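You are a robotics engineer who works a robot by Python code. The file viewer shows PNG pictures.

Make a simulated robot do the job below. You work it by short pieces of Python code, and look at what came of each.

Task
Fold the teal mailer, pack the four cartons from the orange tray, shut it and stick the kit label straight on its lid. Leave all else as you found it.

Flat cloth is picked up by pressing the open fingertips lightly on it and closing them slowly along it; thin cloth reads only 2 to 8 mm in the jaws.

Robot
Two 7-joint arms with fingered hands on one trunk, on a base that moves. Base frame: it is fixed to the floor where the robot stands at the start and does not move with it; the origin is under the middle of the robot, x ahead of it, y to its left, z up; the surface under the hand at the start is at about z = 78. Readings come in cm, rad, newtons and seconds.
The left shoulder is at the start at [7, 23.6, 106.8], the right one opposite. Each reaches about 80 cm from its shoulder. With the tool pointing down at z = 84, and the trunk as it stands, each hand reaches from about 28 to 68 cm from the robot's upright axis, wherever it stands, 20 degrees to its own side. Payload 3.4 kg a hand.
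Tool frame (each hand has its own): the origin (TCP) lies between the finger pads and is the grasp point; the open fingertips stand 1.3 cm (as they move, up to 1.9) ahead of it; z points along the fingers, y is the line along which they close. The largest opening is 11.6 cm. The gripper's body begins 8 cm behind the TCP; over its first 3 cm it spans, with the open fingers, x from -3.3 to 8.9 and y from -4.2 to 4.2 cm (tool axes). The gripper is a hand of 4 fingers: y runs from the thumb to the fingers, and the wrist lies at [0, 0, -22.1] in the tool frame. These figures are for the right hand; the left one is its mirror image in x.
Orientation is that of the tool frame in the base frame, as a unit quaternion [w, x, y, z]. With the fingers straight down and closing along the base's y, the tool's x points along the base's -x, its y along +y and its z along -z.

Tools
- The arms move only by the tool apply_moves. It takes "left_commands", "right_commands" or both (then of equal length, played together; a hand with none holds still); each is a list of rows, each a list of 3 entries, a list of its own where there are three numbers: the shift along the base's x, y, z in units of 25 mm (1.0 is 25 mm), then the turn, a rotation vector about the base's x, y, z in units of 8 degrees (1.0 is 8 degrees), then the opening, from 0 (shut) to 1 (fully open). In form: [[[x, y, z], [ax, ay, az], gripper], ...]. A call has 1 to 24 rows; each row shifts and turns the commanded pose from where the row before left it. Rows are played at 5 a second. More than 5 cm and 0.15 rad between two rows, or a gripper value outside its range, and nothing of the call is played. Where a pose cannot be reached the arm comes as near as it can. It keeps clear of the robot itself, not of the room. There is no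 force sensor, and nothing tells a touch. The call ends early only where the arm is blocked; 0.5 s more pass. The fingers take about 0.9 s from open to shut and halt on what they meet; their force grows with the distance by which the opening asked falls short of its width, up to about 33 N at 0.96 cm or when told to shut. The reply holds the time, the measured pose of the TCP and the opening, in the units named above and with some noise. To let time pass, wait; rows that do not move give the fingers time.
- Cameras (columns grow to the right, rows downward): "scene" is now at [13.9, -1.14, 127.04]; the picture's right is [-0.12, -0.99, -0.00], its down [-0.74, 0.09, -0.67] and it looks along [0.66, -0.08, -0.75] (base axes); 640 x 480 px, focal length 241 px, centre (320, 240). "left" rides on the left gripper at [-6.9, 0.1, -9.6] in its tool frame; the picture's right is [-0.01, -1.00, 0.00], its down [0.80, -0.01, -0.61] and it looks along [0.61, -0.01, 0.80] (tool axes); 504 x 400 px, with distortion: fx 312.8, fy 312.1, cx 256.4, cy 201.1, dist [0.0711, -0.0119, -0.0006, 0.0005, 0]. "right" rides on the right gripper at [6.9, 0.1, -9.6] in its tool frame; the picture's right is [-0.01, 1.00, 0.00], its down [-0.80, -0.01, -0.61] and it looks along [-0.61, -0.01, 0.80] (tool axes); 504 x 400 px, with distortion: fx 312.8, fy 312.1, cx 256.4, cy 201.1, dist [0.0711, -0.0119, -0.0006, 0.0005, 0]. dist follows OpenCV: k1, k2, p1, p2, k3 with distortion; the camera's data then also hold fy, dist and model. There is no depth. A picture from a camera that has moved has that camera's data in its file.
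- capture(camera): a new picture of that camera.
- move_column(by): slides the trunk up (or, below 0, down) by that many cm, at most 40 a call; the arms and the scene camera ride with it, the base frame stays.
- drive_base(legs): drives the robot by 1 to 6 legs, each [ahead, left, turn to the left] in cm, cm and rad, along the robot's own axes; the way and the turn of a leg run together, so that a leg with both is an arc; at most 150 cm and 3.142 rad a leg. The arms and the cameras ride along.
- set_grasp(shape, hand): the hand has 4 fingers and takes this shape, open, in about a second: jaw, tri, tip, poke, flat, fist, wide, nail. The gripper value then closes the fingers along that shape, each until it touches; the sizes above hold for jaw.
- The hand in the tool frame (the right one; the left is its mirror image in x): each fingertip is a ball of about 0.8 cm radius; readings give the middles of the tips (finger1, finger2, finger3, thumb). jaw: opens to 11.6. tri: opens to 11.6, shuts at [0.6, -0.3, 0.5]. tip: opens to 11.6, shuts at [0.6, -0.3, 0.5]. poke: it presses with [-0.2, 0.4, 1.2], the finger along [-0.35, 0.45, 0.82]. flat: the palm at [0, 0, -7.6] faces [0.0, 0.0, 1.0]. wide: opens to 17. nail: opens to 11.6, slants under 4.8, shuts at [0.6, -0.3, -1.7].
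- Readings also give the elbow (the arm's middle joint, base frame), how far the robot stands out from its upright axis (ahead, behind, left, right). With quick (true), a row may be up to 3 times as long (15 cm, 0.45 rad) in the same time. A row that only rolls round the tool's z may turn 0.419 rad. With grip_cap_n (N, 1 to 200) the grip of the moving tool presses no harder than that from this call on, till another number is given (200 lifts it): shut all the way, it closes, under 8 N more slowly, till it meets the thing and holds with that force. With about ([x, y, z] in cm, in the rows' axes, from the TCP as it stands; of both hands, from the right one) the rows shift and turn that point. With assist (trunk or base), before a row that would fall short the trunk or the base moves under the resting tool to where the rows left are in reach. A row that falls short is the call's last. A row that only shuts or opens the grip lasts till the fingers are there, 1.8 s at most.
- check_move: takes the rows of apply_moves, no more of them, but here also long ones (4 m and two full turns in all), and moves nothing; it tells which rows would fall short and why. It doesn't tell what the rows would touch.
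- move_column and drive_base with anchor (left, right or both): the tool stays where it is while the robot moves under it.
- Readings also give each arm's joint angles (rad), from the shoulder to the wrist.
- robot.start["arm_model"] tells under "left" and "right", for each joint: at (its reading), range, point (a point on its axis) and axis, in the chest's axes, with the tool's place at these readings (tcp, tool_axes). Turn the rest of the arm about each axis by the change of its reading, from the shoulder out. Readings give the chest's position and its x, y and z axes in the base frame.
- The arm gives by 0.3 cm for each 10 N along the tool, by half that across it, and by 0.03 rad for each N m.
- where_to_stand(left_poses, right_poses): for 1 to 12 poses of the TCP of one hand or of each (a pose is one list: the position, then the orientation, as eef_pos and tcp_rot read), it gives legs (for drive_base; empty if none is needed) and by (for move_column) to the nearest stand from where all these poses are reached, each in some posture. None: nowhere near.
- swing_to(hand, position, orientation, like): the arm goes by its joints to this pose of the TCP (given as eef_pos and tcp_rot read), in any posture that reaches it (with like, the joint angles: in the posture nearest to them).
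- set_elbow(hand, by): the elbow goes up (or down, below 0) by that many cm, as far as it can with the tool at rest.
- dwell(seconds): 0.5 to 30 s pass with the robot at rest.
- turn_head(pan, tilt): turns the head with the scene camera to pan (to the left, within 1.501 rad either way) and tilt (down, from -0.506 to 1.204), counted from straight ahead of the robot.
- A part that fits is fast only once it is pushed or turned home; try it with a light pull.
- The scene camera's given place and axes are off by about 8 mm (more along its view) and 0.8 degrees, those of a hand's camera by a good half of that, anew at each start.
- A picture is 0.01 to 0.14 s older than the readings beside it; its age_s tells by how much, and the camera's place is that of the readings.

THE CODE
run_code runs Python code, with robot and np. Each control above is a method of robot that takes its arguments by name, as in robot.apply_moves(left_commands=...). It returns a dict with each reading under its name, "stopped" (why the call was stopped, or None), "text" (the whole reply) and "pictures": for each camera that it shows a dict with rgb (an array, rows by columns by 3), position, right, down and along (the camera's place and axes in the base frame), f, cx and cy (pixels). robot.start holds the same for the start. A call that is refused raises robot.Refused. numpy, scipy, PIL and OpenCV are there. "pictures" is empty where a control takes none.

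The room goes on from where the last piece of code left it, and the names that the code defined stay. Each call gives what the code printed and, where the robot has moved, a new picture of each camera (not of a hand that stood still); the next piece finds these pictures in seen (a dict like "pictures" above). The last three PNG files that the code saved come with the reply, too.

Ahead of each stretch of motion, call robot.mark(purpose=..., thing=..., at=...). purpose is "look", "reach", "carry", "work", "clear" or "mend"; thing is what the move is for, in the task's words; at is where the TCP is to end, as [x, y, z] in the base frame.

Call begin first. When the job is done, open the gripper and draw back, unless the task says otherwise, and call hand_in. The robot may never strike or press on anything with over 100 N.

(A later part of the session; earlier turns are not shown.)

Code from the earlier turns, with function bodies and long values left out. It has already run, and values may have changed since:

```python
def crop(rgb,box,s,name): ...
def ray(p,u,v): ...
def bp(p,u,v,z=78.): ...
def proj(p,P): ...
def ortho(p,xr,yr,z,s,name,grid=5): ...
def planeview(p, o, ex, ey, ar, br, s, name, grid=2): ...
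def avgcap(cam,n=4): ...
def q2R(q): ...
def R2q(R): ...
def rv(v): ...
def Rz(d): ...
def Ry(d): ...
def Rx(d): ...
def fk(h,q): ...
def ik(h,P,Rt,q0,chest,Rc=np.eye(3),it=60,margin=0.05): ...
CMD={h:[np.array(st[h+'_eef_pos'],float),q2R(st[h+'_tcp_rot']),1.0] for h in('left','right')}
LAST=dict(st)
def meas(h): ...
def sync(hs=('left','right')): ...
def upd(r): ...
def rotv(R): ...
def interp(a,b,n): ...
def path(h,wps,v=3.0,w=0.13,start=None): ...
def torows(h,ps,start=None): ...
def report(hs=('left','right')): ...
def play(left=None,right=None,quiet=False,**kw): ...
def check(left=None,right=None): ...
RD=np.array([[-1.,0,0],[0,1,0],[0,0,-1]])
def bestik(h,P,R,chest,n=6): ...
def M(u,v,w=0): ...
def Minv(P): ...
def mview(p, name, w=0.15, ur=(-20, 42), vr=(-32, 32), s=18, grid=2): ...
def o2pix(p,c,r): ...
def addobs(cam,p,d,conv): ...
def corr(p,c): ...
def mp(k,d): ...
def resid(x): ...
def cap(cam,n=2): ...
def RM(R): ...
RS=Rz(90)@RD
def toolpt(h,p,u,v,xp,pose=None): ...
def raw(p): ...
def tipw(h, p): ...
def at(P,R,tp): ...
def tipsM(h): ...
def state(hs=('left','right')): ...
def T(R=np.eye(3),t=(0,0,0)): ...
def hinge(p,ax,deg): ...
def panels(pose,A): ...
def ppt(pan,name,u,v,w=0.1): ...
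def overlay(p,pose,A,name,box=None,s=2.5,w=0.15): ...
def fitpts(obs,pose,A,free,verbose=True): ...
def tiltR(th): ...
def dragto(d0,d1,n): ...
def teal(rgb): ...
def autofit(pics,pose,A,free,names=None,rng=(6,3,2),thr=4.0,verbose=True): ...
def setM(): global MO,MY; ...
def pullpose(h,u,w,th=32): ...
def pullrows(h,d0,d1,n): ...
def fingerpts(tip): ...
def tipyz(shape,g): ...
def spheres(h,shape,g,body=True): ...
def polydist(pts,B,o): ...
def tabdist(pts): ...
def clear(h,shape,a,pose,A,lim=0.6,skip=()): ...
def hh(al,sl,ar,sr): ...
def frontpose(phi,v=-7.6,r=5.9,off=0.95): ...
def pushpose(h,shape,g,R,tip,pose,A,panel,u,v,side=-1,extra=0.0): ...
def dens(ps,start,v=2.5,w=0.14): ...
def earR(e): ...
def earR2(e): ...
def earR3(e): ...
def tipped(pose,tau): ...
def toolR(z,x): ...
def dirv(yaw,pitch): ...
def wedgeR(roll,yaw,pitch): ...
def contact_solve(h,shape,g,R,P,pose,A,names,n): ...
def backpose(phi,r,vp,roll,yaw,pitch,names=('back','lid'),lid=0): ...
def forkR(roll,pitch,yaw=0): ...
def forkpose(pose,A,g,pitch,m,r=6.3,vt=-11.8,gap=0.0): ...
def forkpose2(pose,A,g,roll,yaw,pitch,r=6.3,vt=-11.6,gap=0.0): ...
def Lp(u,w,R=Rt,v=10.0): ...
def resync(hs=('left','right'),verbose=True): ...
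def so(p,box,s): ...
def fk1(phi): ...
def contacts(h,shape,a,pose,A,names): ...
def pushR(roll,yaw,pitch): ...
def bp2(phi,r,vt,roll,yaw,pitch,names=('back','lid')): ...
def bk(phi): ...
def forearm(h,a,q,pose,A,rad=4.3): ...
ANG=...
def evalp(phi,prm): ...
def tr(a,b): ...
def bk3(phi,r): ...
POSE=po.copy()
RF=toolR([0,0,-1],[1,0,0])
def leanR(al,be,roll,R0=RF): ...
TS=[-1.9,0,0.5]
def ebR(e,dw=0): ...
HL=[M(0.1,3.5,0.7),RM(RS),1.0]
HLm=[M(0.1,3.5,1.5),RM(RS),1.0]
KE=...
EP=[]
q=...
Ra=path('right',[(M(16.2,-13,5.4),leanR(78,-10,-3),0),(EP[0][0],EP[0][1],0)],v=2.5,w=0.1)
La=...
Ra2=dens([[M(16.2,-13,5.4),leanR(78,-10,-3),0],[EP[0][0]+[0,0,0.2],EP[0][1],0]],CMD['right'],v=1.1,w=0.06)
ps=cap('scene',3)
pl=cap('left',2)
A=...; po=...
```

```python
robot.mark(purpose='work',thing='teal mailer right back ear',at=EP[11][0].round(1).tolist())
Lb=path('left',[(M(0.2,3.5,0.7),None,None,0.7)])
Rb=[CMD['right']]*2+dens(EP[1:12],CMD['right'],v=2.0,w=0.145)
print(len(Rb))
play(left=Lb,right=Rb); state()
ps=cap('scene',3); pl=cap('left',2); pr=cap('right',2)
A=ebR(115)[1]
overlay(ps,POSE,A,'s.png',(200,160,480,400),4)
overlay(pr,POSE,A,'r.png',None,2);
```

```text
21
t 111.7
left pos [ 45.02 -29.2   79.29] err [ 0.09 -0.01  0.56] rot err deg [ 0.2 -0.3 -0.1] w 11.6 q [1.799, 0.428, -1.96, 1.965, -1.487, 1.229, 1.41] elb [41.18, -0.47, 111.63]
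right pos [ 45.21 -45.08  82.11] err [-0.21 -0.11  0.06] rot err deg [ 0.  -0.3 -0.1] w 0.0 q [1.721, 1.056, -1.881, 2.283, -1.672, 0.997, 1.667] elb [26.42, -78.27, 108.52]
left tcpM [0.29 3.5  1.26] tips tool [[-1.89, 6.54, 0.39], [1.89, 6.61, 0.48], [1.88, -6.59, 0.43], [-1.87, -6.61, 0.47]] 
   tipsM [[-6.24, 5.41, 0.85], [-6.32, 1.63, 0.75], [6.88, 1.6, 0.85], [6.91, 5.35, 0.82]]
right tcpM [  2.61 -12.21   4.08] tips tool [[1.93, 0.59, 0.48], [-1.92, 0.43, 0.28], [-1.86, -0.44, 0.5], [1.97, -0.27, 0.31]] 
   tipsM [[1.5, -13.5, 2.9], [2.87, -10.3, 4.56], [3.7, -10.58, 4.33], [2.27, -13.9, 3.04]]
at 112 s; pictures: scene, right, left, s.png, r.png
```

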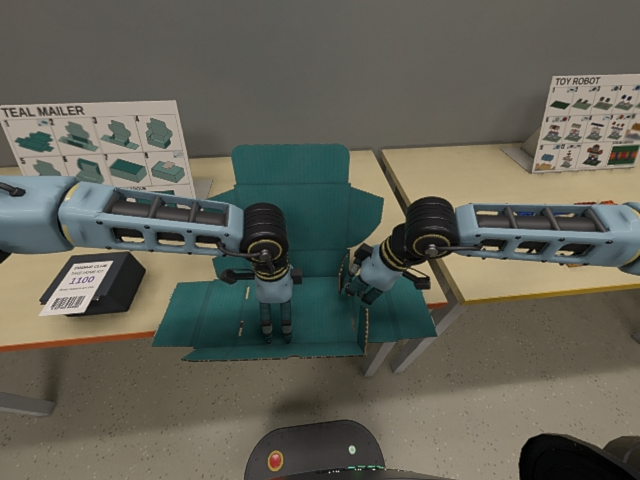

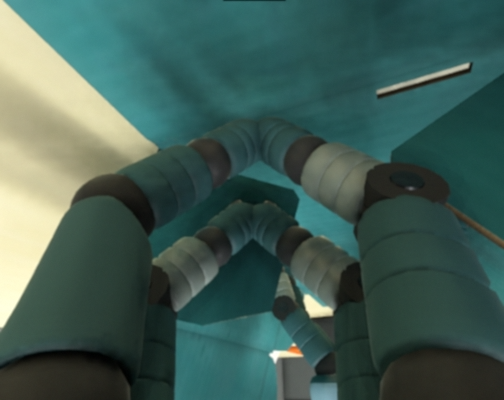

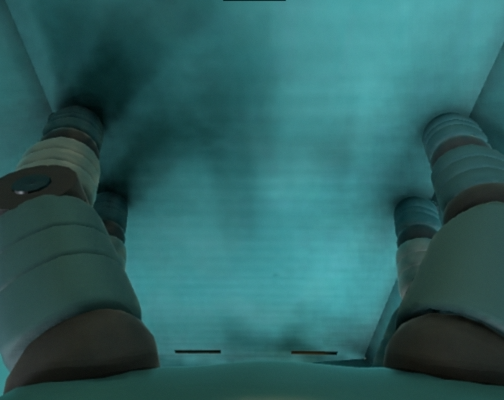

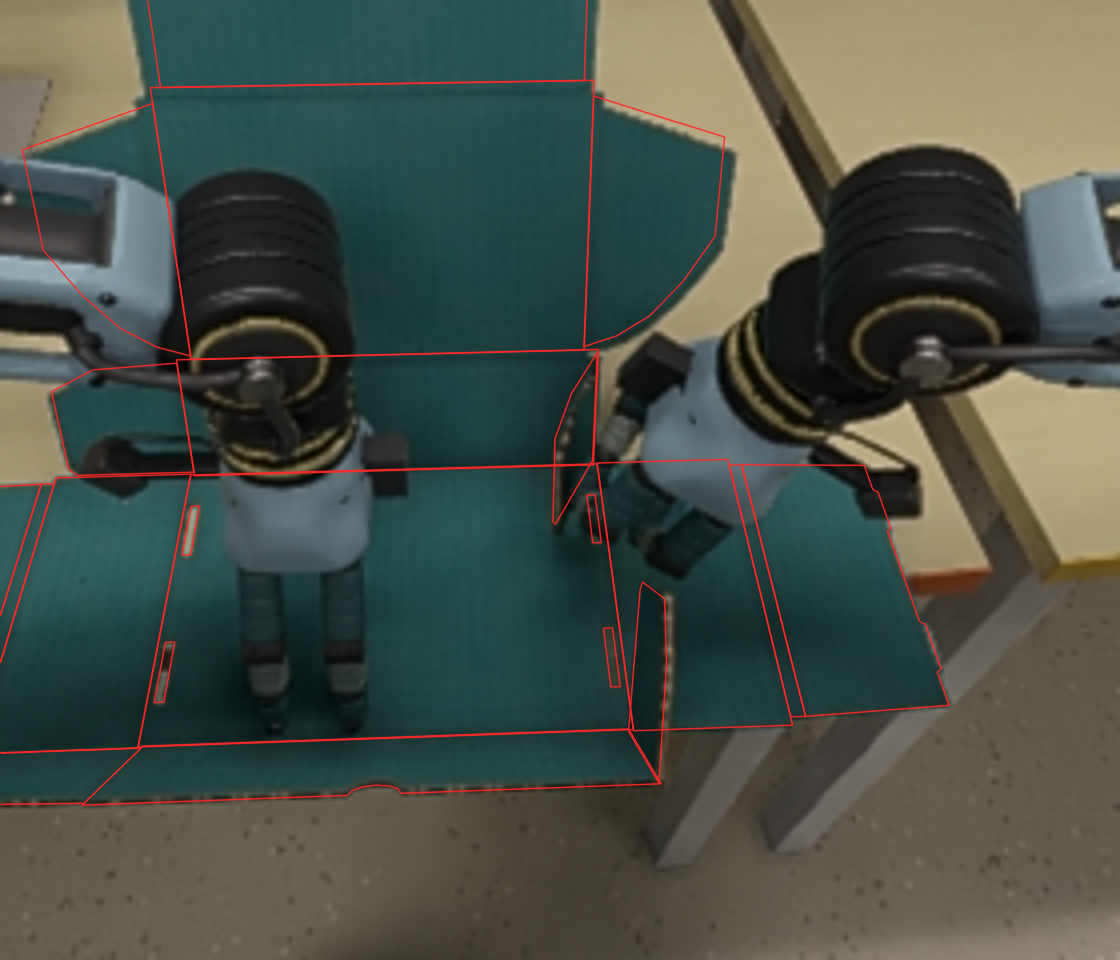

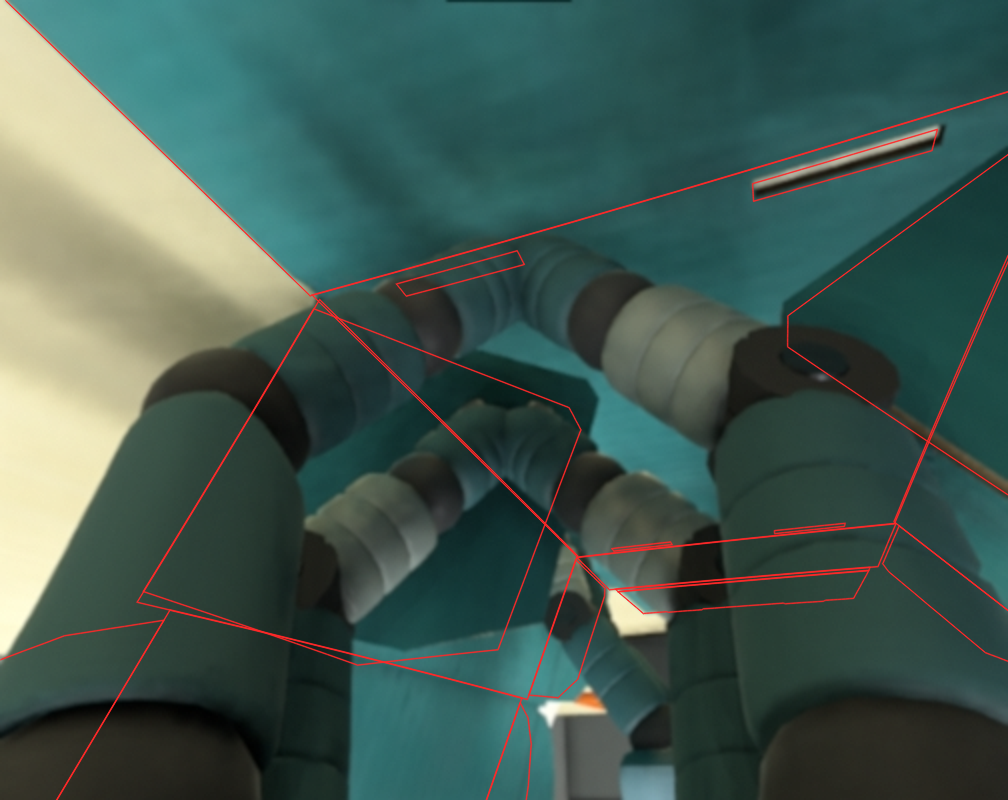

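```python
robot.mark(purpose='work',thing='teal mailer right back ear',at=EP[-1][0].round(1).tolist())
play(right=dens(EP[12:],CMD['right'],v=2.0,w=0.145)); state(('right',))
ps=cap('scene',3); pl=cap('left',2); pr=cap('right',2)
A=ebR(163)[1]
po,A=autofit([ps],POSE,A,['back','lid'],names=('tuck','dL','dR','ebL'))
overlay(ps,POSE,A,'s.png',(200,160,480,400),4)
overlay(pr,POSE,A,'r.png',None,2);
```

```text
t 115.0
right pos [ 47.64 -40.83  81.01] err [-0.03 -0.22  0.06] rot err deg [-0.3  0.   0. ] w 0.0 q [1.735, 0.695, -1.878, 2.094, -1.689, 1.15, 2.665] elb [33.86, -71.57, 109.61]
right tcpM [ 4.45 -7.67  2.98] tips tool [[1.93, 0.59, 0.48], [-1.92, 0.43, 0.28], [-1.86, -0.44, 0.5], [1.97, -0.27, 0.31]] 
   tipsM [[2.53, -7.77, 2.2], [6.07, -6.52, 3.12], [6.38, -7.3, 2.8], [2.81, -8.6, 2.27]]
43 pts {'back': (61.01, 4.11), 'lid': (1.22, 6.04)} med 0.25
at 115 s; pictures: scene, right, s.png, r.png
```

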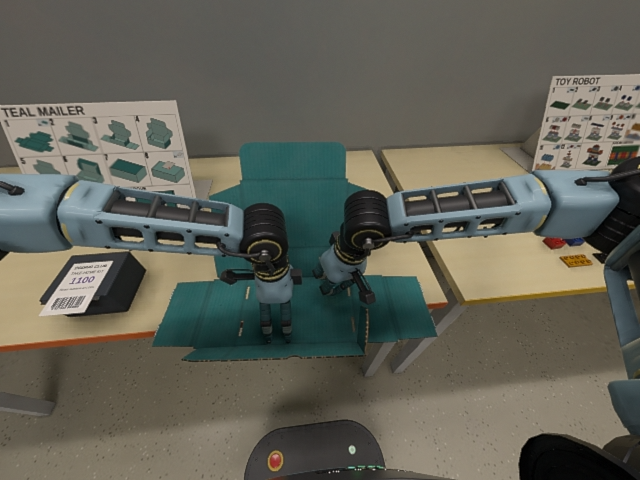

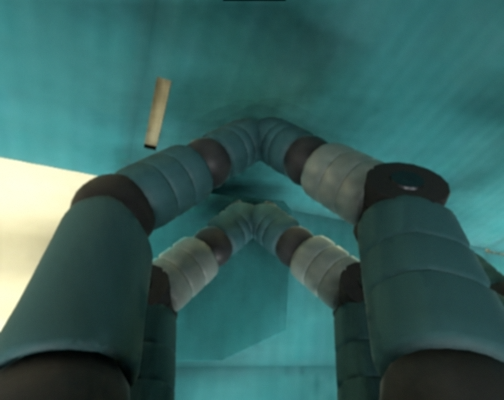

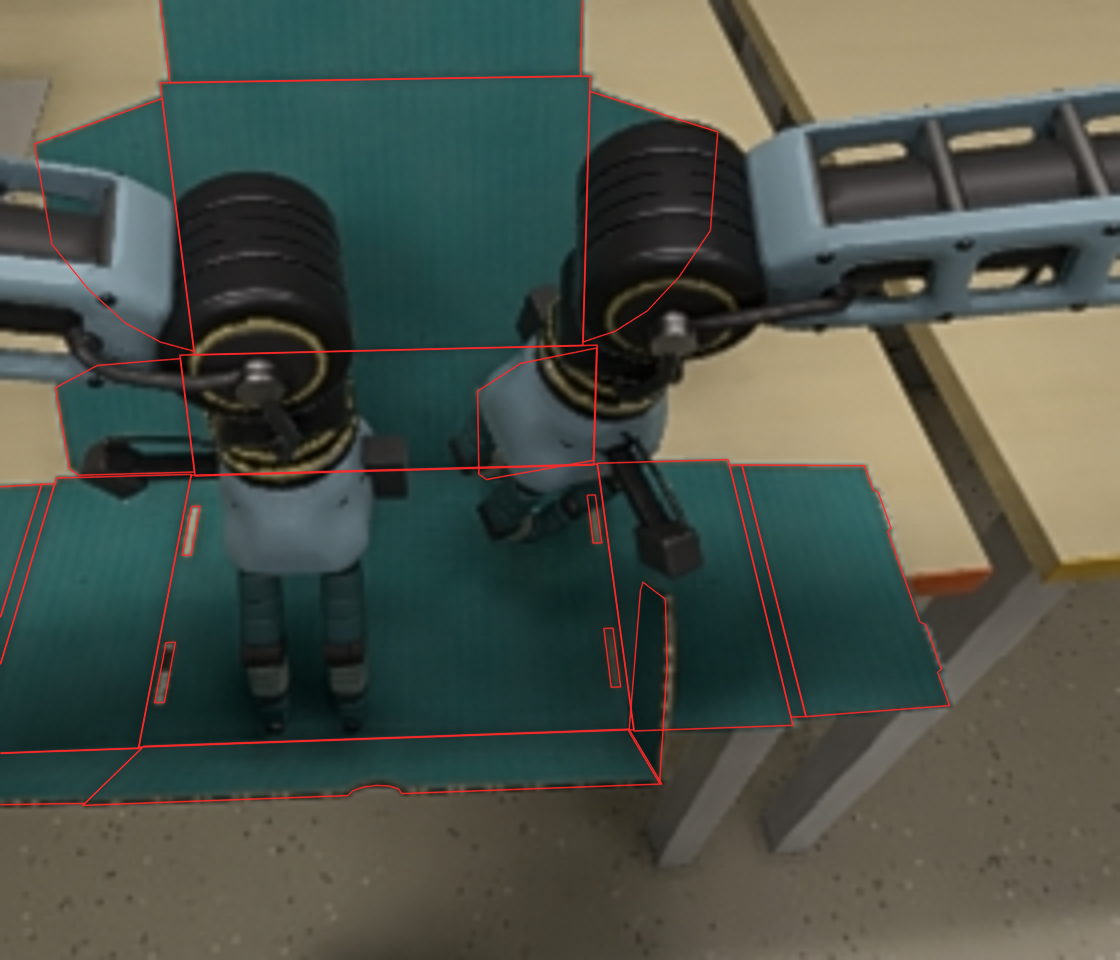

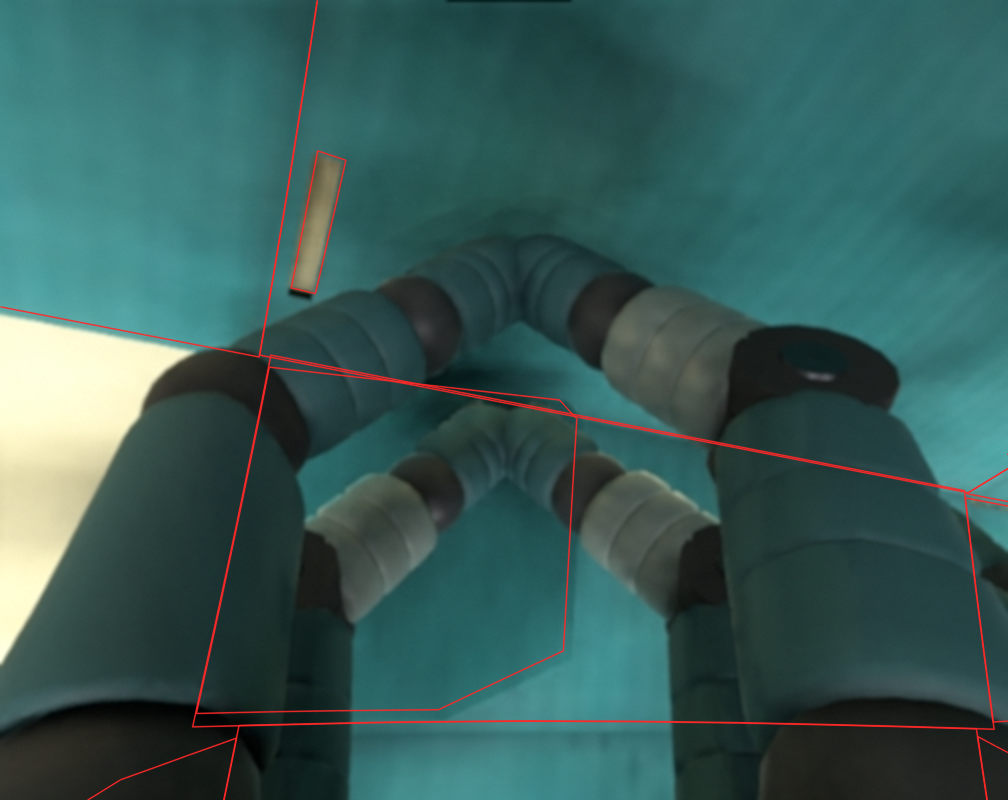

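```python
ANG.update(back=61.5,ebR=83)
def sideR(pitch,yaw=0,m=1):
    "hand pointing inward (+v for the right side, m=1), camera toward the robot; yaw>0 points it forward"
    return RM(Rz(-m*yaw)@Rx(m*(90-pitch))@(RD if m==1 else Rz(180)@RD))
print(RD, sideR(0).round(2))
def earangle(h,shape,a,key,A,lo=80,hi=165):
    c,r,lab=spheres(h,shape,a[2]); W=a[0]+c@a[1].T
    for e in np.arange(hi,lo,-1.0):
        d=polydist(W,*panels(POSE,dict(A,**{key:e}))[key])-r
        if d.min()<0.0: return e,lab[d.argmin()]
    return lo,None
W1=[[M(2.6,-9.0,3.6),leanR(12,8,160),0],[M(1.7,-11.0,4.6),leanR(16,8,160),0],[M(1.2,-12.8,6.0),leanR(20,8,162),0],[M(0.6,-13.8,8.2),leanR(22,8,164),0],[M(-1.0,-13.6,10.8),leanR(24,8,168),0],[M(-5,-12,12),leanR(26,8,174),0]]
for a in W1: print(Minv(a[0]).round(1),earangle('right','jaw',a,'ebR',ANG),clear('right','jaw',a,POSE,ANG,1.0,skip=('ebR',)))
def fpush(phi,R,v=-8.0,r=5.6):
    A=dict(ANG,front=phi); return pushpose('right','jaw',0,R,TS,POSE,A,'front',-7.72-r,v),A
Rf=leanR(30,20,185)
for phi in(48,56,66,76,86):
    a,A=fpush(phi,leanR(30,np.interp(phi,[48,86],[34,22]),185)); print(phi,Minv(a[0]).round(1),contacts('right','jaw',a,POSE,A,['front']),clear('right','jaw',a,POSE,A,1.0,skip=('front',)),hh(HLm,'jaw',a,'jaw'),forearm('right',a,np.array(LAST['right_joint angles']),POSE,A))
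```

```text
[[-1.  0.  0.]
 [ 0.  1.  0.]
 [ 0.  0. -1.]] [[-0.99  0.    0.13]
 [ 0.13  0.    0.99]
 [ 0.    1.   -0.  ]]
[ 2.6 -9.   3.6] (np.float64(139.0), 'f-+_0') {}
[  1.7 -11.    4.6] (np.float64(118.0), 'f-+_0') {}
[  1.2 -12.8   6. ] (np.float64(100.0), 'f-+_0') {'efR': (0.67, 'f++_0')}
[  0.6 -13.8   8.2] (80, None) {}
[ -1.  -13.6  10.8] (80, None) {}
[ -5. -12.  12.] (80, None) {}
48 [-14.4  -8.1   2.7] [('front', 'f-+_2', [-15.7, -7.1])] {'efR': (0.55, 'f--_3')} (9.4, 'f++_2', 'f-+_0') (array([ 0.384,  0.815, -1.195,  2.463, -2.812,  1.169,  2.952]), np.float64(13.12), np.float64(2.9))
56 [-13.7  -8.1   3.5] [('front', 'f-+_2', [-15.7, -7.1])] {'efR': (0.41, 'f--_3')} (9.0, 'f++_3', 'f-+_0') (array([ 0.381,  0.668, -1.152,  2.463, -2.812,  1.383,  2.952]), np.float64(12.76), np.float64(4.9))
66 [-12.8  -8.1   4.4] [('front', 'f-+_1', [-14.7, -7.2])] {'efR': (0.28, 'f--_3')} (8.6, 'f++_4', 'f-+_0') (array([ 0.453,  0.623, -1.07 ,  2.463, -2.638,  1.499,  2.952]), np.float64(12.08), np.float64(6.7))
76 [-11.9  -8.1   5. ] [('front', 'f--_0', [-12.9, -8.7])] {'efR': (0.34, 'f--_3')} (8.2, 'f++_4', 'f-+_0') (array([ 0.554,  0.701, -0.996,  2.463, -2.387,  1.474,  2.952]), np.float64(10.93), np.float64(8.9))
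86 [-11.   -8.1   5.4] [('front', 'f--_0', [-12.9, -8.7])] {'efR': (0.47, 'f--_3')} (7.8, 'f++_5', 'f-+_0') (array([ 0.603,  0.756, -0.949,  2.463, -2.237,  1.457,  2.952]), np.float64(9.6), np.float64(10.4))
at 115 s; pictures: none, as the robot has not moved
```

```python
W1=[[M(2.6,-9.0,3.6),leanR(12,8,160),0],[M(1.7,-11.0,4.6),leanR(14,6,161),0],[M(1.2,-12.6,6.2),leanR(15,4,163),0],[M(0.4,-13.4,8.6),leanR(14,1,166),0],[M(-2.0,-12.8,11.2),leanR(10,-3,171),0],[M(-7,-10.5,11.6),leanR(5,-7,177),0],
    [M(-12.5,-8,10.0),leanR(0,-11,180),0],[M(-15.0,-7.2,7.8),leanR(0,-12,180),0],[M(-15.3,-7,5.7),leanR(0,-11,180),0]]
Wd=dens(W1,CMD['right'],v=2.6)
for a in Wd: print(Minv(a[0]).round(1),clear('right','jaw',a,POSE,ANG,1.0,skip=('ebR',)),hh(HLm,'jaw',a,'jaw'))
def wallangle(h,shape,a,key,A,lo=50,hi=95):
    c,r,lab=spheres(h,shape,a[2]); W=a[0]+c@a[1].T
    for e in np.arange(hi,lo,-0.5):
        d=polydist(W,*panels(POSE,dict(A,**{key:e}))[key])-r
        if d.min()<0.0: return e,lab[d.argmin()]
    return lo,None
W2=[[M(-13.2,-7,5.9),leanR(0,-6,180),0],[M(-11.2,-7,6.1),leanR(0,-2,180),0]]
for a in W2: print(wallangle('right','jaw',a,'front',ANG),hh(HLm,'jaw',a,'jaw'))
W3=[[M(-13.4,-9.5,6.0),leanR(8,-7,180),0.05],[M(-13.6,-16,3.5),sideR(58,-6),0.35],[M(-13,-22,-3),sideR(28,0),0.7],[M(-12,-24,-8),sideR(8,8),1.0],[M(-6.5,-25,-8.6),sideR(8,12),1.0]]
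W3d=dens(W3,W2[-1],v=3,w=0.145)
A=dict(ANG,front=71)
for a in W3d: print(Minv(a[0]).round(1),clear('right','jaw',a,POSE,A,1.2))
check(right=Wd+W2)
r=robot.check_move(right_commands=torows('right',[Wd[5],Wd[-1]]+W2+W3d)); print(r['text'])
```

```text
[ 2.6 -9.   3.6] {} (4.4, 'box', 'f-+_5')
[  1.7 -11.    4.6] {} (5.8, 'box', 'f-+_5')
[  1.2 -12.6   6.2] {'efR': (0.83, 'f++_0')} (7.2, 'box', 'f-+_5')
[  0.8 -13.    7.4] {} (7.6, 'box', 'f-+_5')
[  0.4 -13.4   8.6] {} (7.9, 'box', 'f-+_5')
[ -0.8 -13.1   9.9] {} (7.6, 'box', 'f-+_5')
[ -2.  -12.8  11.2] {} (7.5, 'box', 'f-+_5')
[ -3.7 -12.   11.3] {'efR': (0.98, 'f+-_0')} (6.9, 'box', 'f-+_5')
[ -5.3 -11.3  11.5] {} (6.6, 'box', 'f-+_5')
[ -7.  -10.5  11.6] {} (6.0, 'wrist', 'palm')
[-8.8 -9.7 11.1] {} (5.6, 'wrist', 'palm')
[-10.7  -8.8  10.5] {} (5.5, 'wrist', 'palm')
[-12.5  -8.   10. ] {} (5.7, 'wrist', 'palm')
[-13.8  -7.6   8.9] {'front': (0.71, 'f-+_0')} (5.5, 'wrist', 'wrist')
[-15.   -7.2   7.8] {'front': (0.38, 'f--_0')} (5.5, 'wrist', 'wrist')
[-15.3  -7.    5.7] {'front': (0.18, 'f-+_2')} (5.2, 'wrist', 'wrist')
(np.float64(71.5), 'f-+_3') (5.2, 'wrist', 'wrist')
(np.float64(86.0), 'f-+_3') (5.0, 'wrist', 'wrist')
[-12.3  -8.2   6. ] {'front': (-0.86, 'f-+_2'), 'efR': (-0.11, 'f--_3')}
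[-13.4  -9.5   6. ] {'front': (0.14, 'f-+_2'), 'efR': (0.39, 'f--_2')}
[-13.4 -11.1   5.4] {'front': (0.3, 'f-+_3')}
[-13.5 -12.8   4.8] {'front': (0.4, 'f-+_3'), 'efR': (1.19, 'f-+_2')}
[-13.6 -14.4   4.1] {'front': (0.55, 'f-+_3'), 'efR': (0.68, 'f-+_3')}
[-13.6 -16.    3.5] {}
[-13.4 -17.5   1.9] {}
[-13.3 -19.    0.2] {}
[-13.2 -20.5  -1.4] {}
[-13. -22.  -3.] {}
[-12.7 -22.7  -4.7] {}
[-12.3 -23.3  -6.3] {}
[-12. -24.  -8.] {}
[ -9.3 -24.5  -8.3] {'iR': (1.02, 'f-+_0')}
[ -6.5 -25.   -8.6] {}
right 18 rows: every row is in reach
right fingertips at the last pose, as now bent (base frame): [[30.3, -37.4, 83.6], [34.0, -38.1, 83.7], [33.9, -39.0, 83.6], [30.2, -38.2, 83.8]]
right hand would fall short: row 6, 7, 8, 9, 10, 11, 12, 13, 14, 15, 16, 17, 18, 19 (row 6: joint 4 at its end (1 is at the shoulder); short by 0.6 cm and 0.035 rad; another posture of the arm reaches the last pose; with assist the robot looks for a place from which the rows are in reach)
right fingertips at the last pose, as now bent (base frame): [[32.7, -55.5, 69.9], [36.2, -57.0, 69.7], [36.2, -57.0, 68.8], [32.6, -55.8, 69.0]]
at 115 s; pictures: scene
```

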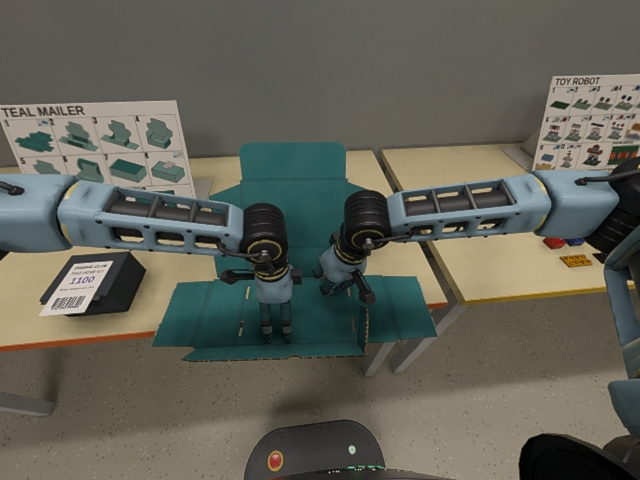

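```python
W1[-3:]=[[M(-12.8,-8,10.4),leanR(0,-11,180),0],[M(-15.4,-7.2,8.0),leanR(0,-12,180),0],[M(-15.8,-7,5.6),leanR(0,-12,180),0]]
Wd=dens(W1,CMD['right'],v=2.6)
W2=[[M(-13.7,-7,5.8),leanR(0,-9,180),0],[M(-11.6,-7,6.0),leanR(0,-6,180),0]]
for a in W2: print(wallangle('right','jaw',a,'front',ANG),hh(HLm,'jaw',a,'jaw'))
W3=[[M(-14.0,-7.6,6.2),leanR(3,-13,180),0.0],[M(-15.2,-11,6.2),leanR(14,-22,180),0.1],[M(-14.6,-17,4.5),leanR(38,-26,180),0.35],[M(-13,-22.5,-1),sideR(28,-14),0.7],[M(-12,-25,-7.5),sideR(10,0),1.0],[M(-6.5,-25,-8.6),sideR(8,12),1.0]]
W3d=dens(W3,W2[-1],v=3.2,w=0.145)
A=dict(ANG,front=71); SH=np.array([12.2,-55.1,106.8])
for a in W3d: print(Minv(a[0]).round(1),clear('right','jaw',a,POSE,A,1.2),np.linalg.norm(a[0]-22.1*a[1][:,2]-SH).round(1))
r=robot.check_move(right_commands=torows('right',[Wd[5],Wd[-1]]+W2+W3d)); print(len(W3d),r['text'])
```

```text
(np.float64(68.5), 'f-+_3') (4.7, 'wrist', 'wrist')
(np.float64(84.0), 'f-+_3') (4.2, 'wrist', 'wrist')
[-14.   -7.6   6.2] {'front': (0.52, 'f--_3'), 'efR': (0.99, 'f--_4')} 26.6
[-14.6  -9.3   6.2] {'front': (0.91, 'f-+_3')} 25.1
[-15.2 -11.    6.2] {} 24.0
[-15.  -13.    5.6] {'front': (0.8, 'f-+_3')} 22.9
[-14.8 -15.    5.1] {'front': (0.63, 'f-+_3'), 'efR': (0.74, 'f-+_3')} 22.8
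[-14.6 -17.    4.5] {} 23.8
[-14.3 -18.1   3.4] {} 24.6
[-14.  -19.2   2.3] {} 25.8
[-13.6 -20.3   1.2] {} 27.5
[-13.3 -21.4   0.1] {} 29.6
[-13.  -22.5  -1. ] {} 31.9
[-12.7 -23.3  -3.2] {} 35.0
[-12.3 -24.2  -5.3] {} 38.3
[-12.  -25.   -7.5] {} 41.7
[ -9.2 -25.   -8. ] {'iR': (0.8, 'f-+_1')} 42.6
[ -6.5 -25.   -8.6] {} 43.4
16 right hand would fall short: row 8, 9, 10, 11, 12, 13, 14 (row 8: joint 3, 4 at its end (1 is at the shoulder); short by 1.1 cm and 0.07 rad; another posture of the arm reaches the last pose; with assist the robot looks for a place from which the rows are in reach)
right fingertips at the last pose, as now bent (base frame): [[32.8, -55.4, 69.9], [36.3, -56.9, 69.7], [36.3, -57.0, 68.8], [32.7, -55.7, 69.0]]
at 115 s; pictures: scene
```

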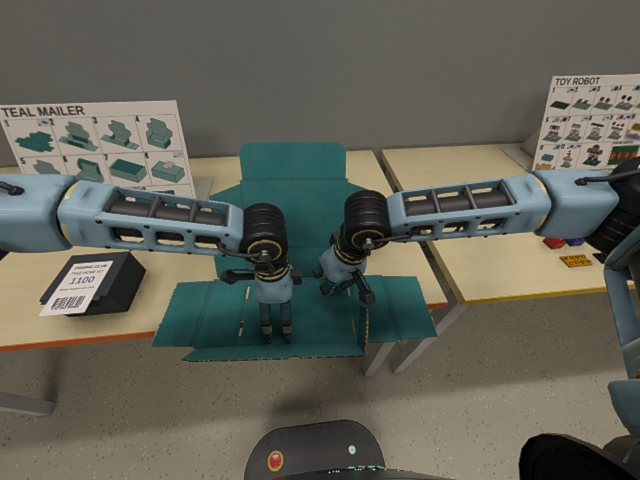

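```python
W3=[[M(-12.4,-10.5,6.2),leanR(3,-12,180),0.0],[M(-13.0,-15,6.2),leanR(12,-21,180),0.05],[M(-12.6,-19.5,4.5),leanR(34,-24,180),0.3],[M(-12.2,-23.5,-0.5),sideR(30,-16),0.7],[M(-11.8,-25,-7.5),sideR(10,-2),1.0],[M(-6.5,-25,-8.6),sideR(8,12),1.0]]
W3d=dens(W3,W2[-1],v=3.2,w=0.145)
for a in W3d: print(Minv(a[0]).round(1),wallangle('right','jaw',a,'front',ANG,lo=69),clear('right','jaw',a,POSE,A,1.2,skip=('front',)),np.linalg.norm(a[0]-22.1*a[1][:,2]-SH).round(1))
r=robot.check_move(right_commands=torows('right',[Wd[5],Wd[-1]]+W2+W3d)); print(len(W3d),r['text'])
```

```text
[-12.   -8.8   6.1] (np.float64(81.5), 'f-+_3') {'efR': (-0.37, 'f--_3')} 26.6
[-12.4 -10.5   6.2] (np.float64(79.5), 'f-+_3') {'efR': (-0.26, 'f--_1')} 25.7
[-12.7 -12.8   6.2] (np.float64(78.5), 'f-+_3') {'efR': (0.08, 'f-+_1')} 24.9
[-13.  -15.    6.2] (np.float64(73.0), 'f-+_3') {'efR': (0.1, 'f-+_3')} 24.6
[-12.9 -16.5   5.6] (69, None) {} 24.1
[-12.7 -18.    5.1] (69, None) {} 24.4
[-12.6 -19.5   4.5] (69, None) {} 25.3
[-12.5 -20.3   3.5] (69, None) {} 25.9
[-12.4 -21.1   2.5] (69, None) {} 27.0
[-12.4 -21.9   1.5] (69, None) {'iR': (1.2, 'f--_6')} 28.4
[-12.3 -22.7   0.5] (69, None) {'iR': (1.09, 'f--_7')} 30.2
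[-12.2 -23.5  -0.5] (69, None) {} 32.3
[-12.1 -24.   -2.8] (69, None) {} 35.3
[-11.9 -24.5  -5.2] (69, None) {} 38.6
[-11.8 -25.   -7.5] (69, None) {} 42.1
[ -9.1 -25.   -8. ] (69, None) {'iR': (0.79, 'f-+_1')} 42.8
[ -6.5 -25.   -8.6] (69, None) {} 43.4
17 every row is in reach
right fingertips at the last pose, as now bent (base frame): [[32.7, -55.4, 69.9], [36.2, -56.9, 69.7], [36.2, -57.0, 68.8], [32.6, -55.7, 69.0]]
at 115 s; pictures: scene
```

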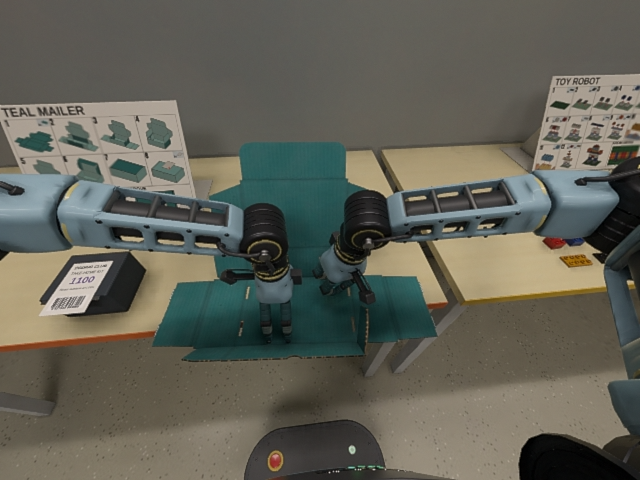

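```python
robot.mark(purpose='work',thing='teal mailer front wall',at=W2[-1][0].round(1).tolist())
play(right=Wd+W2); state(('right',))
ps=cap('scene',3); pl=cap('left',2); pr=cap('right',2)
A=dict(ANG,front=84)
overlay(ps,POSE,A,'s.png',(200,160,480,400),4)
overlay(pr,POSE,A,'r.png',None,2);
```

```text
t 119.2
right pos [ 31.58 -38.09  84.11] err [-0.24 -0.08  0.08] rot err deg [-0.2 -0.   0. ] w 0.0 q [2.585, 0.126, -2.325, 2.354, -0.688, 0.667, 2.955] elb [27.68, -57.31, 129.21]
right tcpM [-11.83  -7.11   6.08] tips tool [[1.93, 0.59, 0.48], [-1.92, 0.43, 0.28], [-1.86, -0.44, 0.5], [1.97, -0.27, 0.31]] 
   tipsM [[-13.8, -6.53, 5.8], [-9.95, -6.69, 5.6], [-10.03, -7.56, 5.39], [-13.82, -7.39, 5.98]]
at 119 s; pictures: scene, right, s.png, r.png
```

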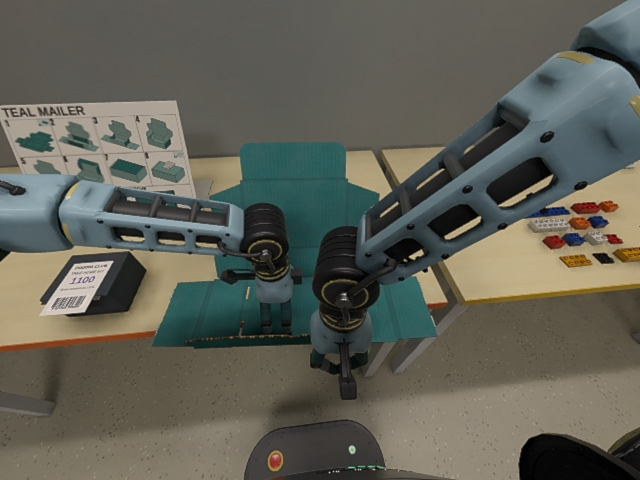

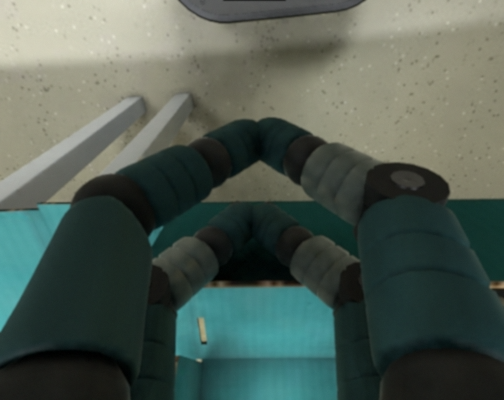

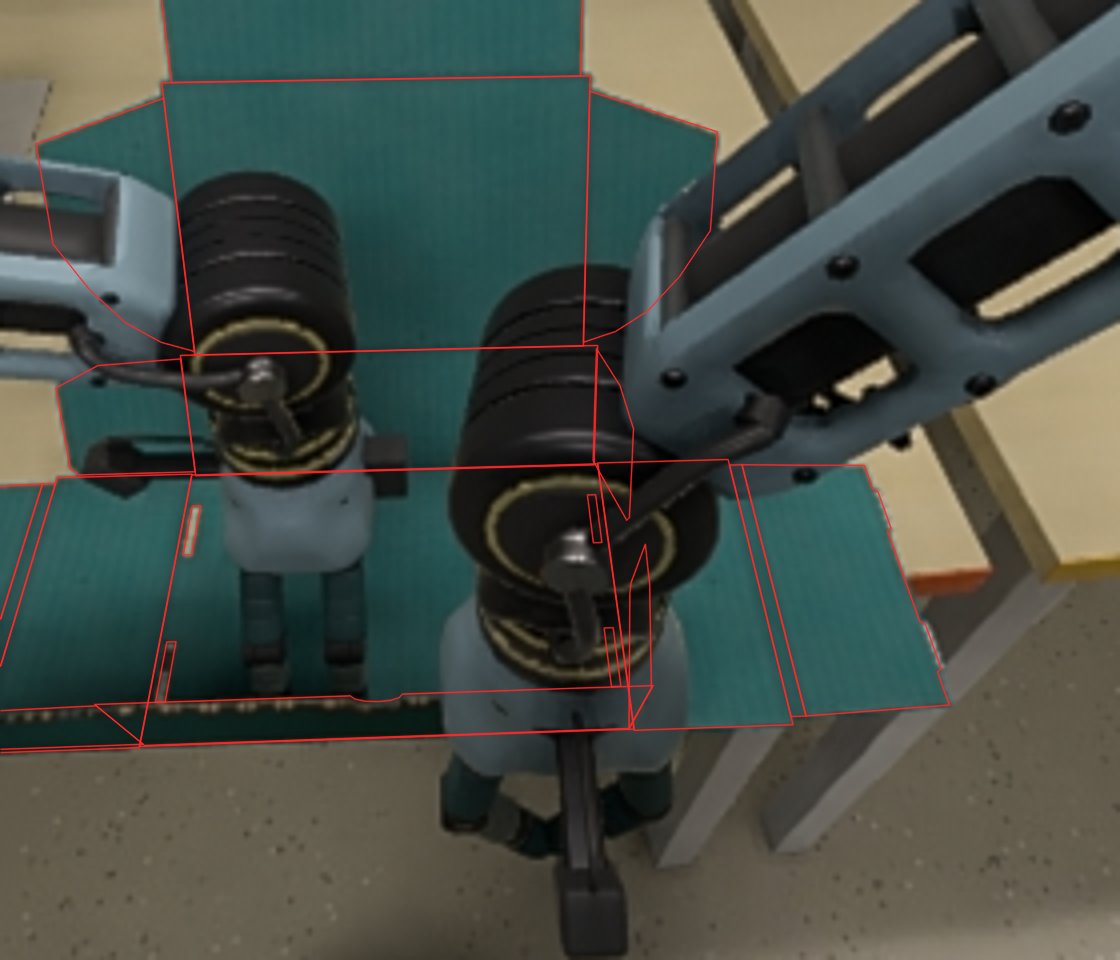

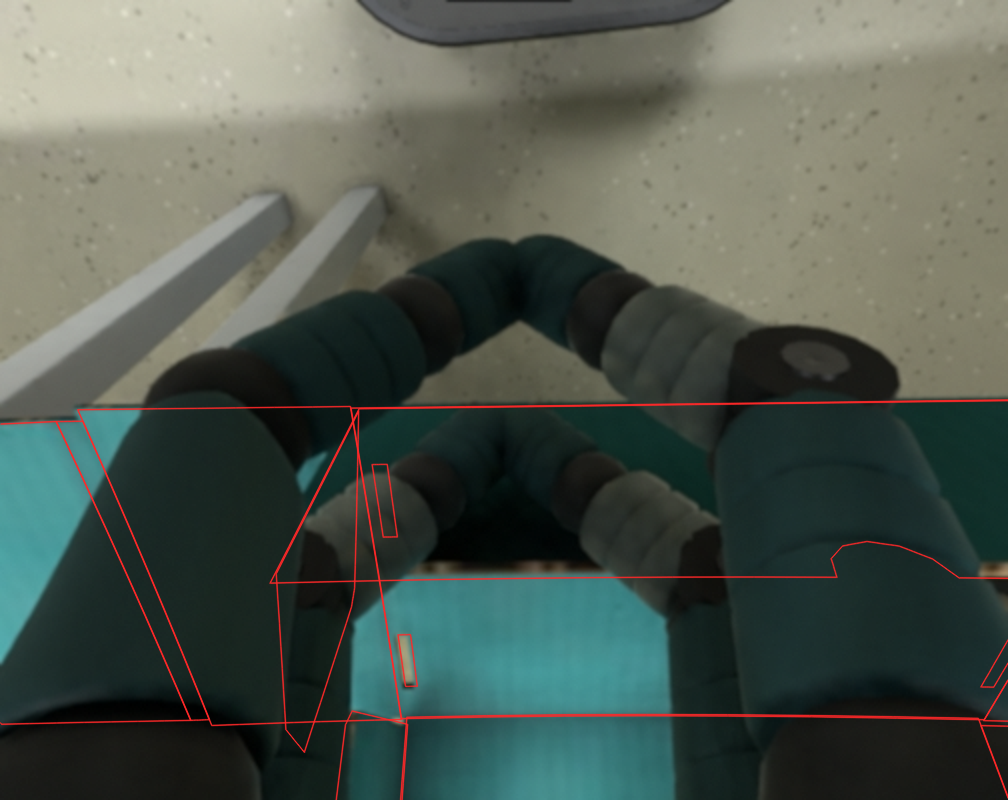

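```python
def sidecfg(S,o,tt,A=None):
    return dict(A or ANG,**{'o'+S:o,'s'+S:tt/2,'i'+S:tt/2})
def sidetips(S,o,tt,d,rho,off=0.9):
    sg=-1 if S=='R' else 1; pan=panels(POSE,sidecfg(S,o,tt))
    U=Minv(ppt(pan,'i'+S,0,sg*(12.05+7.88+0.75+d),0.1-off)); L=Minv(ppt(pan,'o'+S,0,sg*(12.05+rho),0.1-off)); return U,L
def sidepose(S,o,tt,d,rho,u,yaw=0,pitch=None,g=None,off=0.9):
    m=1 if S=='R' else -1; U,L=sidetips(S,o,tt,d,rho,off); dv=(U-L); 
    p=np.degrees(np.arctan2(m*dv[1],dv[2])) if pitch is None else pitch
    gg=(np.hypot(dv[1],dv[2])-1.6)/11.6 if g is None else g
    R=sideR(p,yaw,m); y=11.6*gg/2+0.8
    tp=[-1.9*m,y,0.5]   # far upper tip
    P=at(M(u,U[1],U[2]),R,tp)
    return [P,R,gg],p
SK=[ # o tt d rho u(far tip) yaw pitch g
 (0,0,4.6,4.5,-4.6,12,8,1.0),(8,7,4.7,4.5,-4.6,11,8,1.0),(17,13,4.8,4.5,-4.6,10,8,0.97),(27,16,4.9,4.5,-4.6,8,8,0.92),(37,20,5,4.5,-4.6,6,8,0.86),(47,24,5,4.5,-4.5,4,8,0.8),
 (57,29,5,4.5,-3.8,2,8,0.74),(67,34,5,4.5,-2.2,0,8,0.70),(77,38,5,4.5,-0.5,0,None,None),(85,44,5,4.5,1.0,0,None,None),(89,56,5,4.5,1.9,0,None,None),(90,72,5,4.5,1.9,0,None,None),(90,88,5,4.5,1.9,0,None,None),(90,104,5,4.4,1.9,0,None,None),
 (90,120,5,4.2,1.9,0,None,None),(90,135,5,4.0,1.9,0,None,None),(90,150,5,3.6,1.9,0,None,None),(90,165,5,3.2,1.9,0,None,None),(90,180,5,3.0,1.9,0,None,None)]
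ANG.update(front=70)
q=ik('right',W3d[-1][0],W3d[-1][1],[0.5,0.6,-1.0,1.5,-1.5,1,2.0],np.array(LAST['chest position']),Rz(-3.7))[0]
SP=[]
for k in SK:
    a,p=sidepose('R',*k); A=sidecfg('R',k[0],k[1]); SP.append(a)
    print(k[:2],Minv(a[0]).round(1),round(p),round(a[2],2),clear('right','jaw',a,POSE,A,0.5),hh(HLm,'jaw',a,'jaw'))
r=robot.check_move(right_commands=torows('right',W3d[2::3]+SP)[:24]); print(r['text'])
```

```text
(0, 0) [ -6.8 -26.3  -7.3] 8 1.0 {'iR': (-0.01, 'f-+_0')} (24.6, 'f++_0', 'f++_0')
(8, 7) [ -6.7 -26.4  -4.8] 8 1.0 {'iR': (-0.01, 'f-+_0')} (24.6, 'f++_1', 'f++_0')
(17, 13) [ -6.7 -25.9  -2. ] 8 0.97 {'iR': (-0.01, 'f-+_0')} (23.9, 'box', 'f-+_0')
(27, 16) [ -6.7 -25.    0.8] 8 0.92 {'iR': (-0.01, 'f-+_0')} (22.5, 'box', 'f-+_0')
(37, 20) [ -6.6 -23.4   3.4] 8 0.86 {'iR': (-0.01, 'f-+_0')} (20.7, 'box', 'f-+_0')
(47, 24) [ -6.5 -21.4   5.6] 8 0.8 {'iR': (-0.01, 'f-+_0')} (18.6, 'box', 'f-+_0')
(57, 29) [ -5.7 -19.    7.4] 8 0.74 {'iR': (-0.04, 'f++_0')} (16.0, 'box', 'f-+_0')
(67, 34) [ -4.1 -16.3   8.4] 8 0.7 {'iR': (-0.01, 'f-+_0')} (13.1, 'box', 'f-+_0')
(77, 38) [ -2.4 -13.7   8.9] 9 0.66 {'oR': (-0.01, 'f--_0'), 'iR': (-0.01, 'f++_0')} (10.3, 'box', 'f-+_0')
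(85, 44) [ -0.9 -12.2   9. ] 21 0.66 {'efR': (-0.2, 'f+-_0'), 'ebR': (0.15, 'f--_0'), 'oR': (-0.01, 'f--_0'), 'iR': (-0.01, 'f++_0')} (7.9, 'box', 'f-+_0')
(89, 56) [ -0.  -11.1   8.7] 32 0.64 {'efR': (-0.63, 'f+-_0'), 'ebR': (-0.57, 'f--_0'), 'oR': (-0.01, 'f+-_0'), 'iR': (-0.01, 'f++_0')} (6.3, 'box', 'f-+_0')
(90, 72) [ -0.  -10.4   8.1] 42 0.61 {'efR': (-0.7, 'f+-_0'), 'ebR': (-0.64, 'f--_0'), 'oR': (-0.01, 'f--_0'), 'iR': (-0.01, 'f-+_0')} (5.2, 'box', 'f-+_0')
(90, 88) [  0.  -10.1   7.5] 52 0.56 {'efR': (-0.7, 'f+-_0'), 'ebR': (-0.64, 'f--_0'), 'oR': (-0.01, 'f--_0'), 'iR': (-0.01, 'f-+_0')} (4.7, 'box', 'f-+_0')
(90, 104) [-0.  -9.9  6.7] 61 0.51 {'efR': (-0.7, 'f+-_0'), 'ebR': (-0.66, 'f--_0'), 'oR': (-0.01, 'f--_0'), 'iR': (-0.01, 'f++_0')} (4.7, 'box', 'f-+_2')
(90, 120) [ -0.  -10.    5.9] 70 0.44 {'efR': (-0.69, 'f+-_0'), 'ebR': (-0.66, 'f--_0'), 'oR': (-0.01, 'f+-_0'), 'iR': (-0.01, 'f-+_0')} (4.4, 'box', 'f-+_5')
(90, 135) [ -0.  -10.2   5.2] 78 0.37 {'efR': (-0.68, 'f+-_0'), 'ebR': (-0.64, 'f--_0'), 'oR': (-0.01, 'f--_0'), 'iR': (-0.01, 'f-+_0')} (4.0, 'box', 'f-+_5')
(90, 150) [  0.  -10.6   4.5] 83 0.29 {'efR': (-0.66, 'f+-_0'), 'ebR': (-0.62, 'f--_0'), 'oR': (-0.01, 'f--_0'), 'iR': (-0.01, 'f++_0')} (4.3, 'box', 'f-+_5')
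(90, 165) [  0.  -11.1   3.9] 87 0.19 {'efR': (-0.65, 'f+-_0'), 'ebR': (-0.53, 'f--_0'), 'oR': (-0.01, 'f--_0'), 'iR': (-0.01, 'f++_0')} (5.2, 'box', 'f-+_5')
(90, 180) [ -0.  -11.7   3.5] 93 0.08 {'efR': (-0.64, 'f+-_0'), 'ebR': (-0.39, 'f--_0'), 'oR': (-0.01, 'f--_0'), 'iR': (-0.01, 'f++_0')} (3.7, 'wrist', 'wrist')
every row is in reach
right fingertips at the last pose, as now bent (base frame): [[40.8, -43.5, 81.0], [44.5, -44.2, 81.2], [44.4, -45.1, 81.1], [40.6, -44.4, 81.2]]
at 119 s; pictures: scene
```

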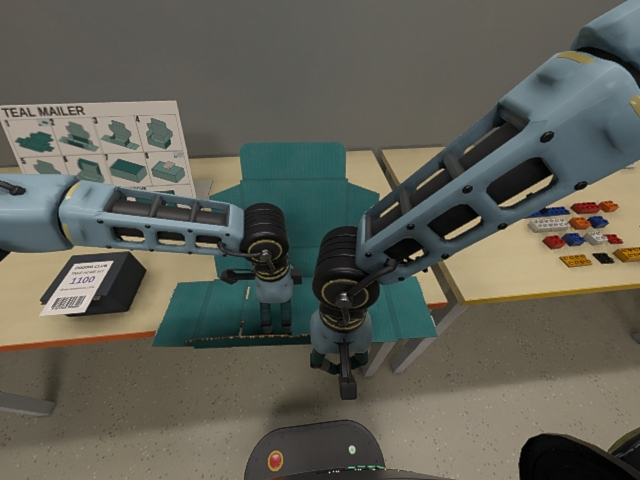

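```python
W3[-2]=[M(-11.8,-25.6,-7.5),sideR(10,-2),1.0]; W3[-1]=[SP[0][0]+[0,0,-1.1],SP[0][1],1.0]
W3d=dens(W3,CMD['right'],v=3.2,w=0.145)
robot.mark(purpose='reach',thing='teal mailer right side panel',at=W3d[-1][0].round(1).tolist())
play(right=W3d); state(('right',))
ps=cap('scene',3); pl=cap('left',2); pr=cap('right',2)
po,A=autofit([ps],POSE,ANG,['x','y','yaw','back','front','efR'])
overlay(ps,po,A,'s.png',(200,160,480,400),4)
overlay(pr,po,A,'r.png',None,2);
```

```text
t 124.0
right pos [ 33.92 -57.87  69.6 ] err [-0.12 -0.12 -0.06] rot err deg [-0.2  0.1 -0.2] w 11.54 q [1.037, 1.377, -2.253, 1.651, 0.363, 1.119, 0.276] elb [15.74, -81.78, 101.63]
right tcpM [ -6.86 -26.4   -8.43] tips tool [[1.9, 6.55, 0.52], [-1.91, 6.58, 0.36], [-1.91, -6.64, 0.46], [1.84, -6.66, 0.46]] 
   tipsM [[-8.4, -24.58, -2.02], [-4.71, -25.54, -1.97], [-5.1, -27.29, -15.07], [-8.76, -26.5, -15.09]]
178 pts {'x': (44.35, 0.04), 'y': (-32.58, 0.05), 'yaw': (-7.88, 0.11), 'back': (61.96, 0.59), 'front': (75.29, 1.59), 'efR': (83.25, 2.3)} med 0.26
at 124 s; pictures: scene, right, s.png, r.png
```

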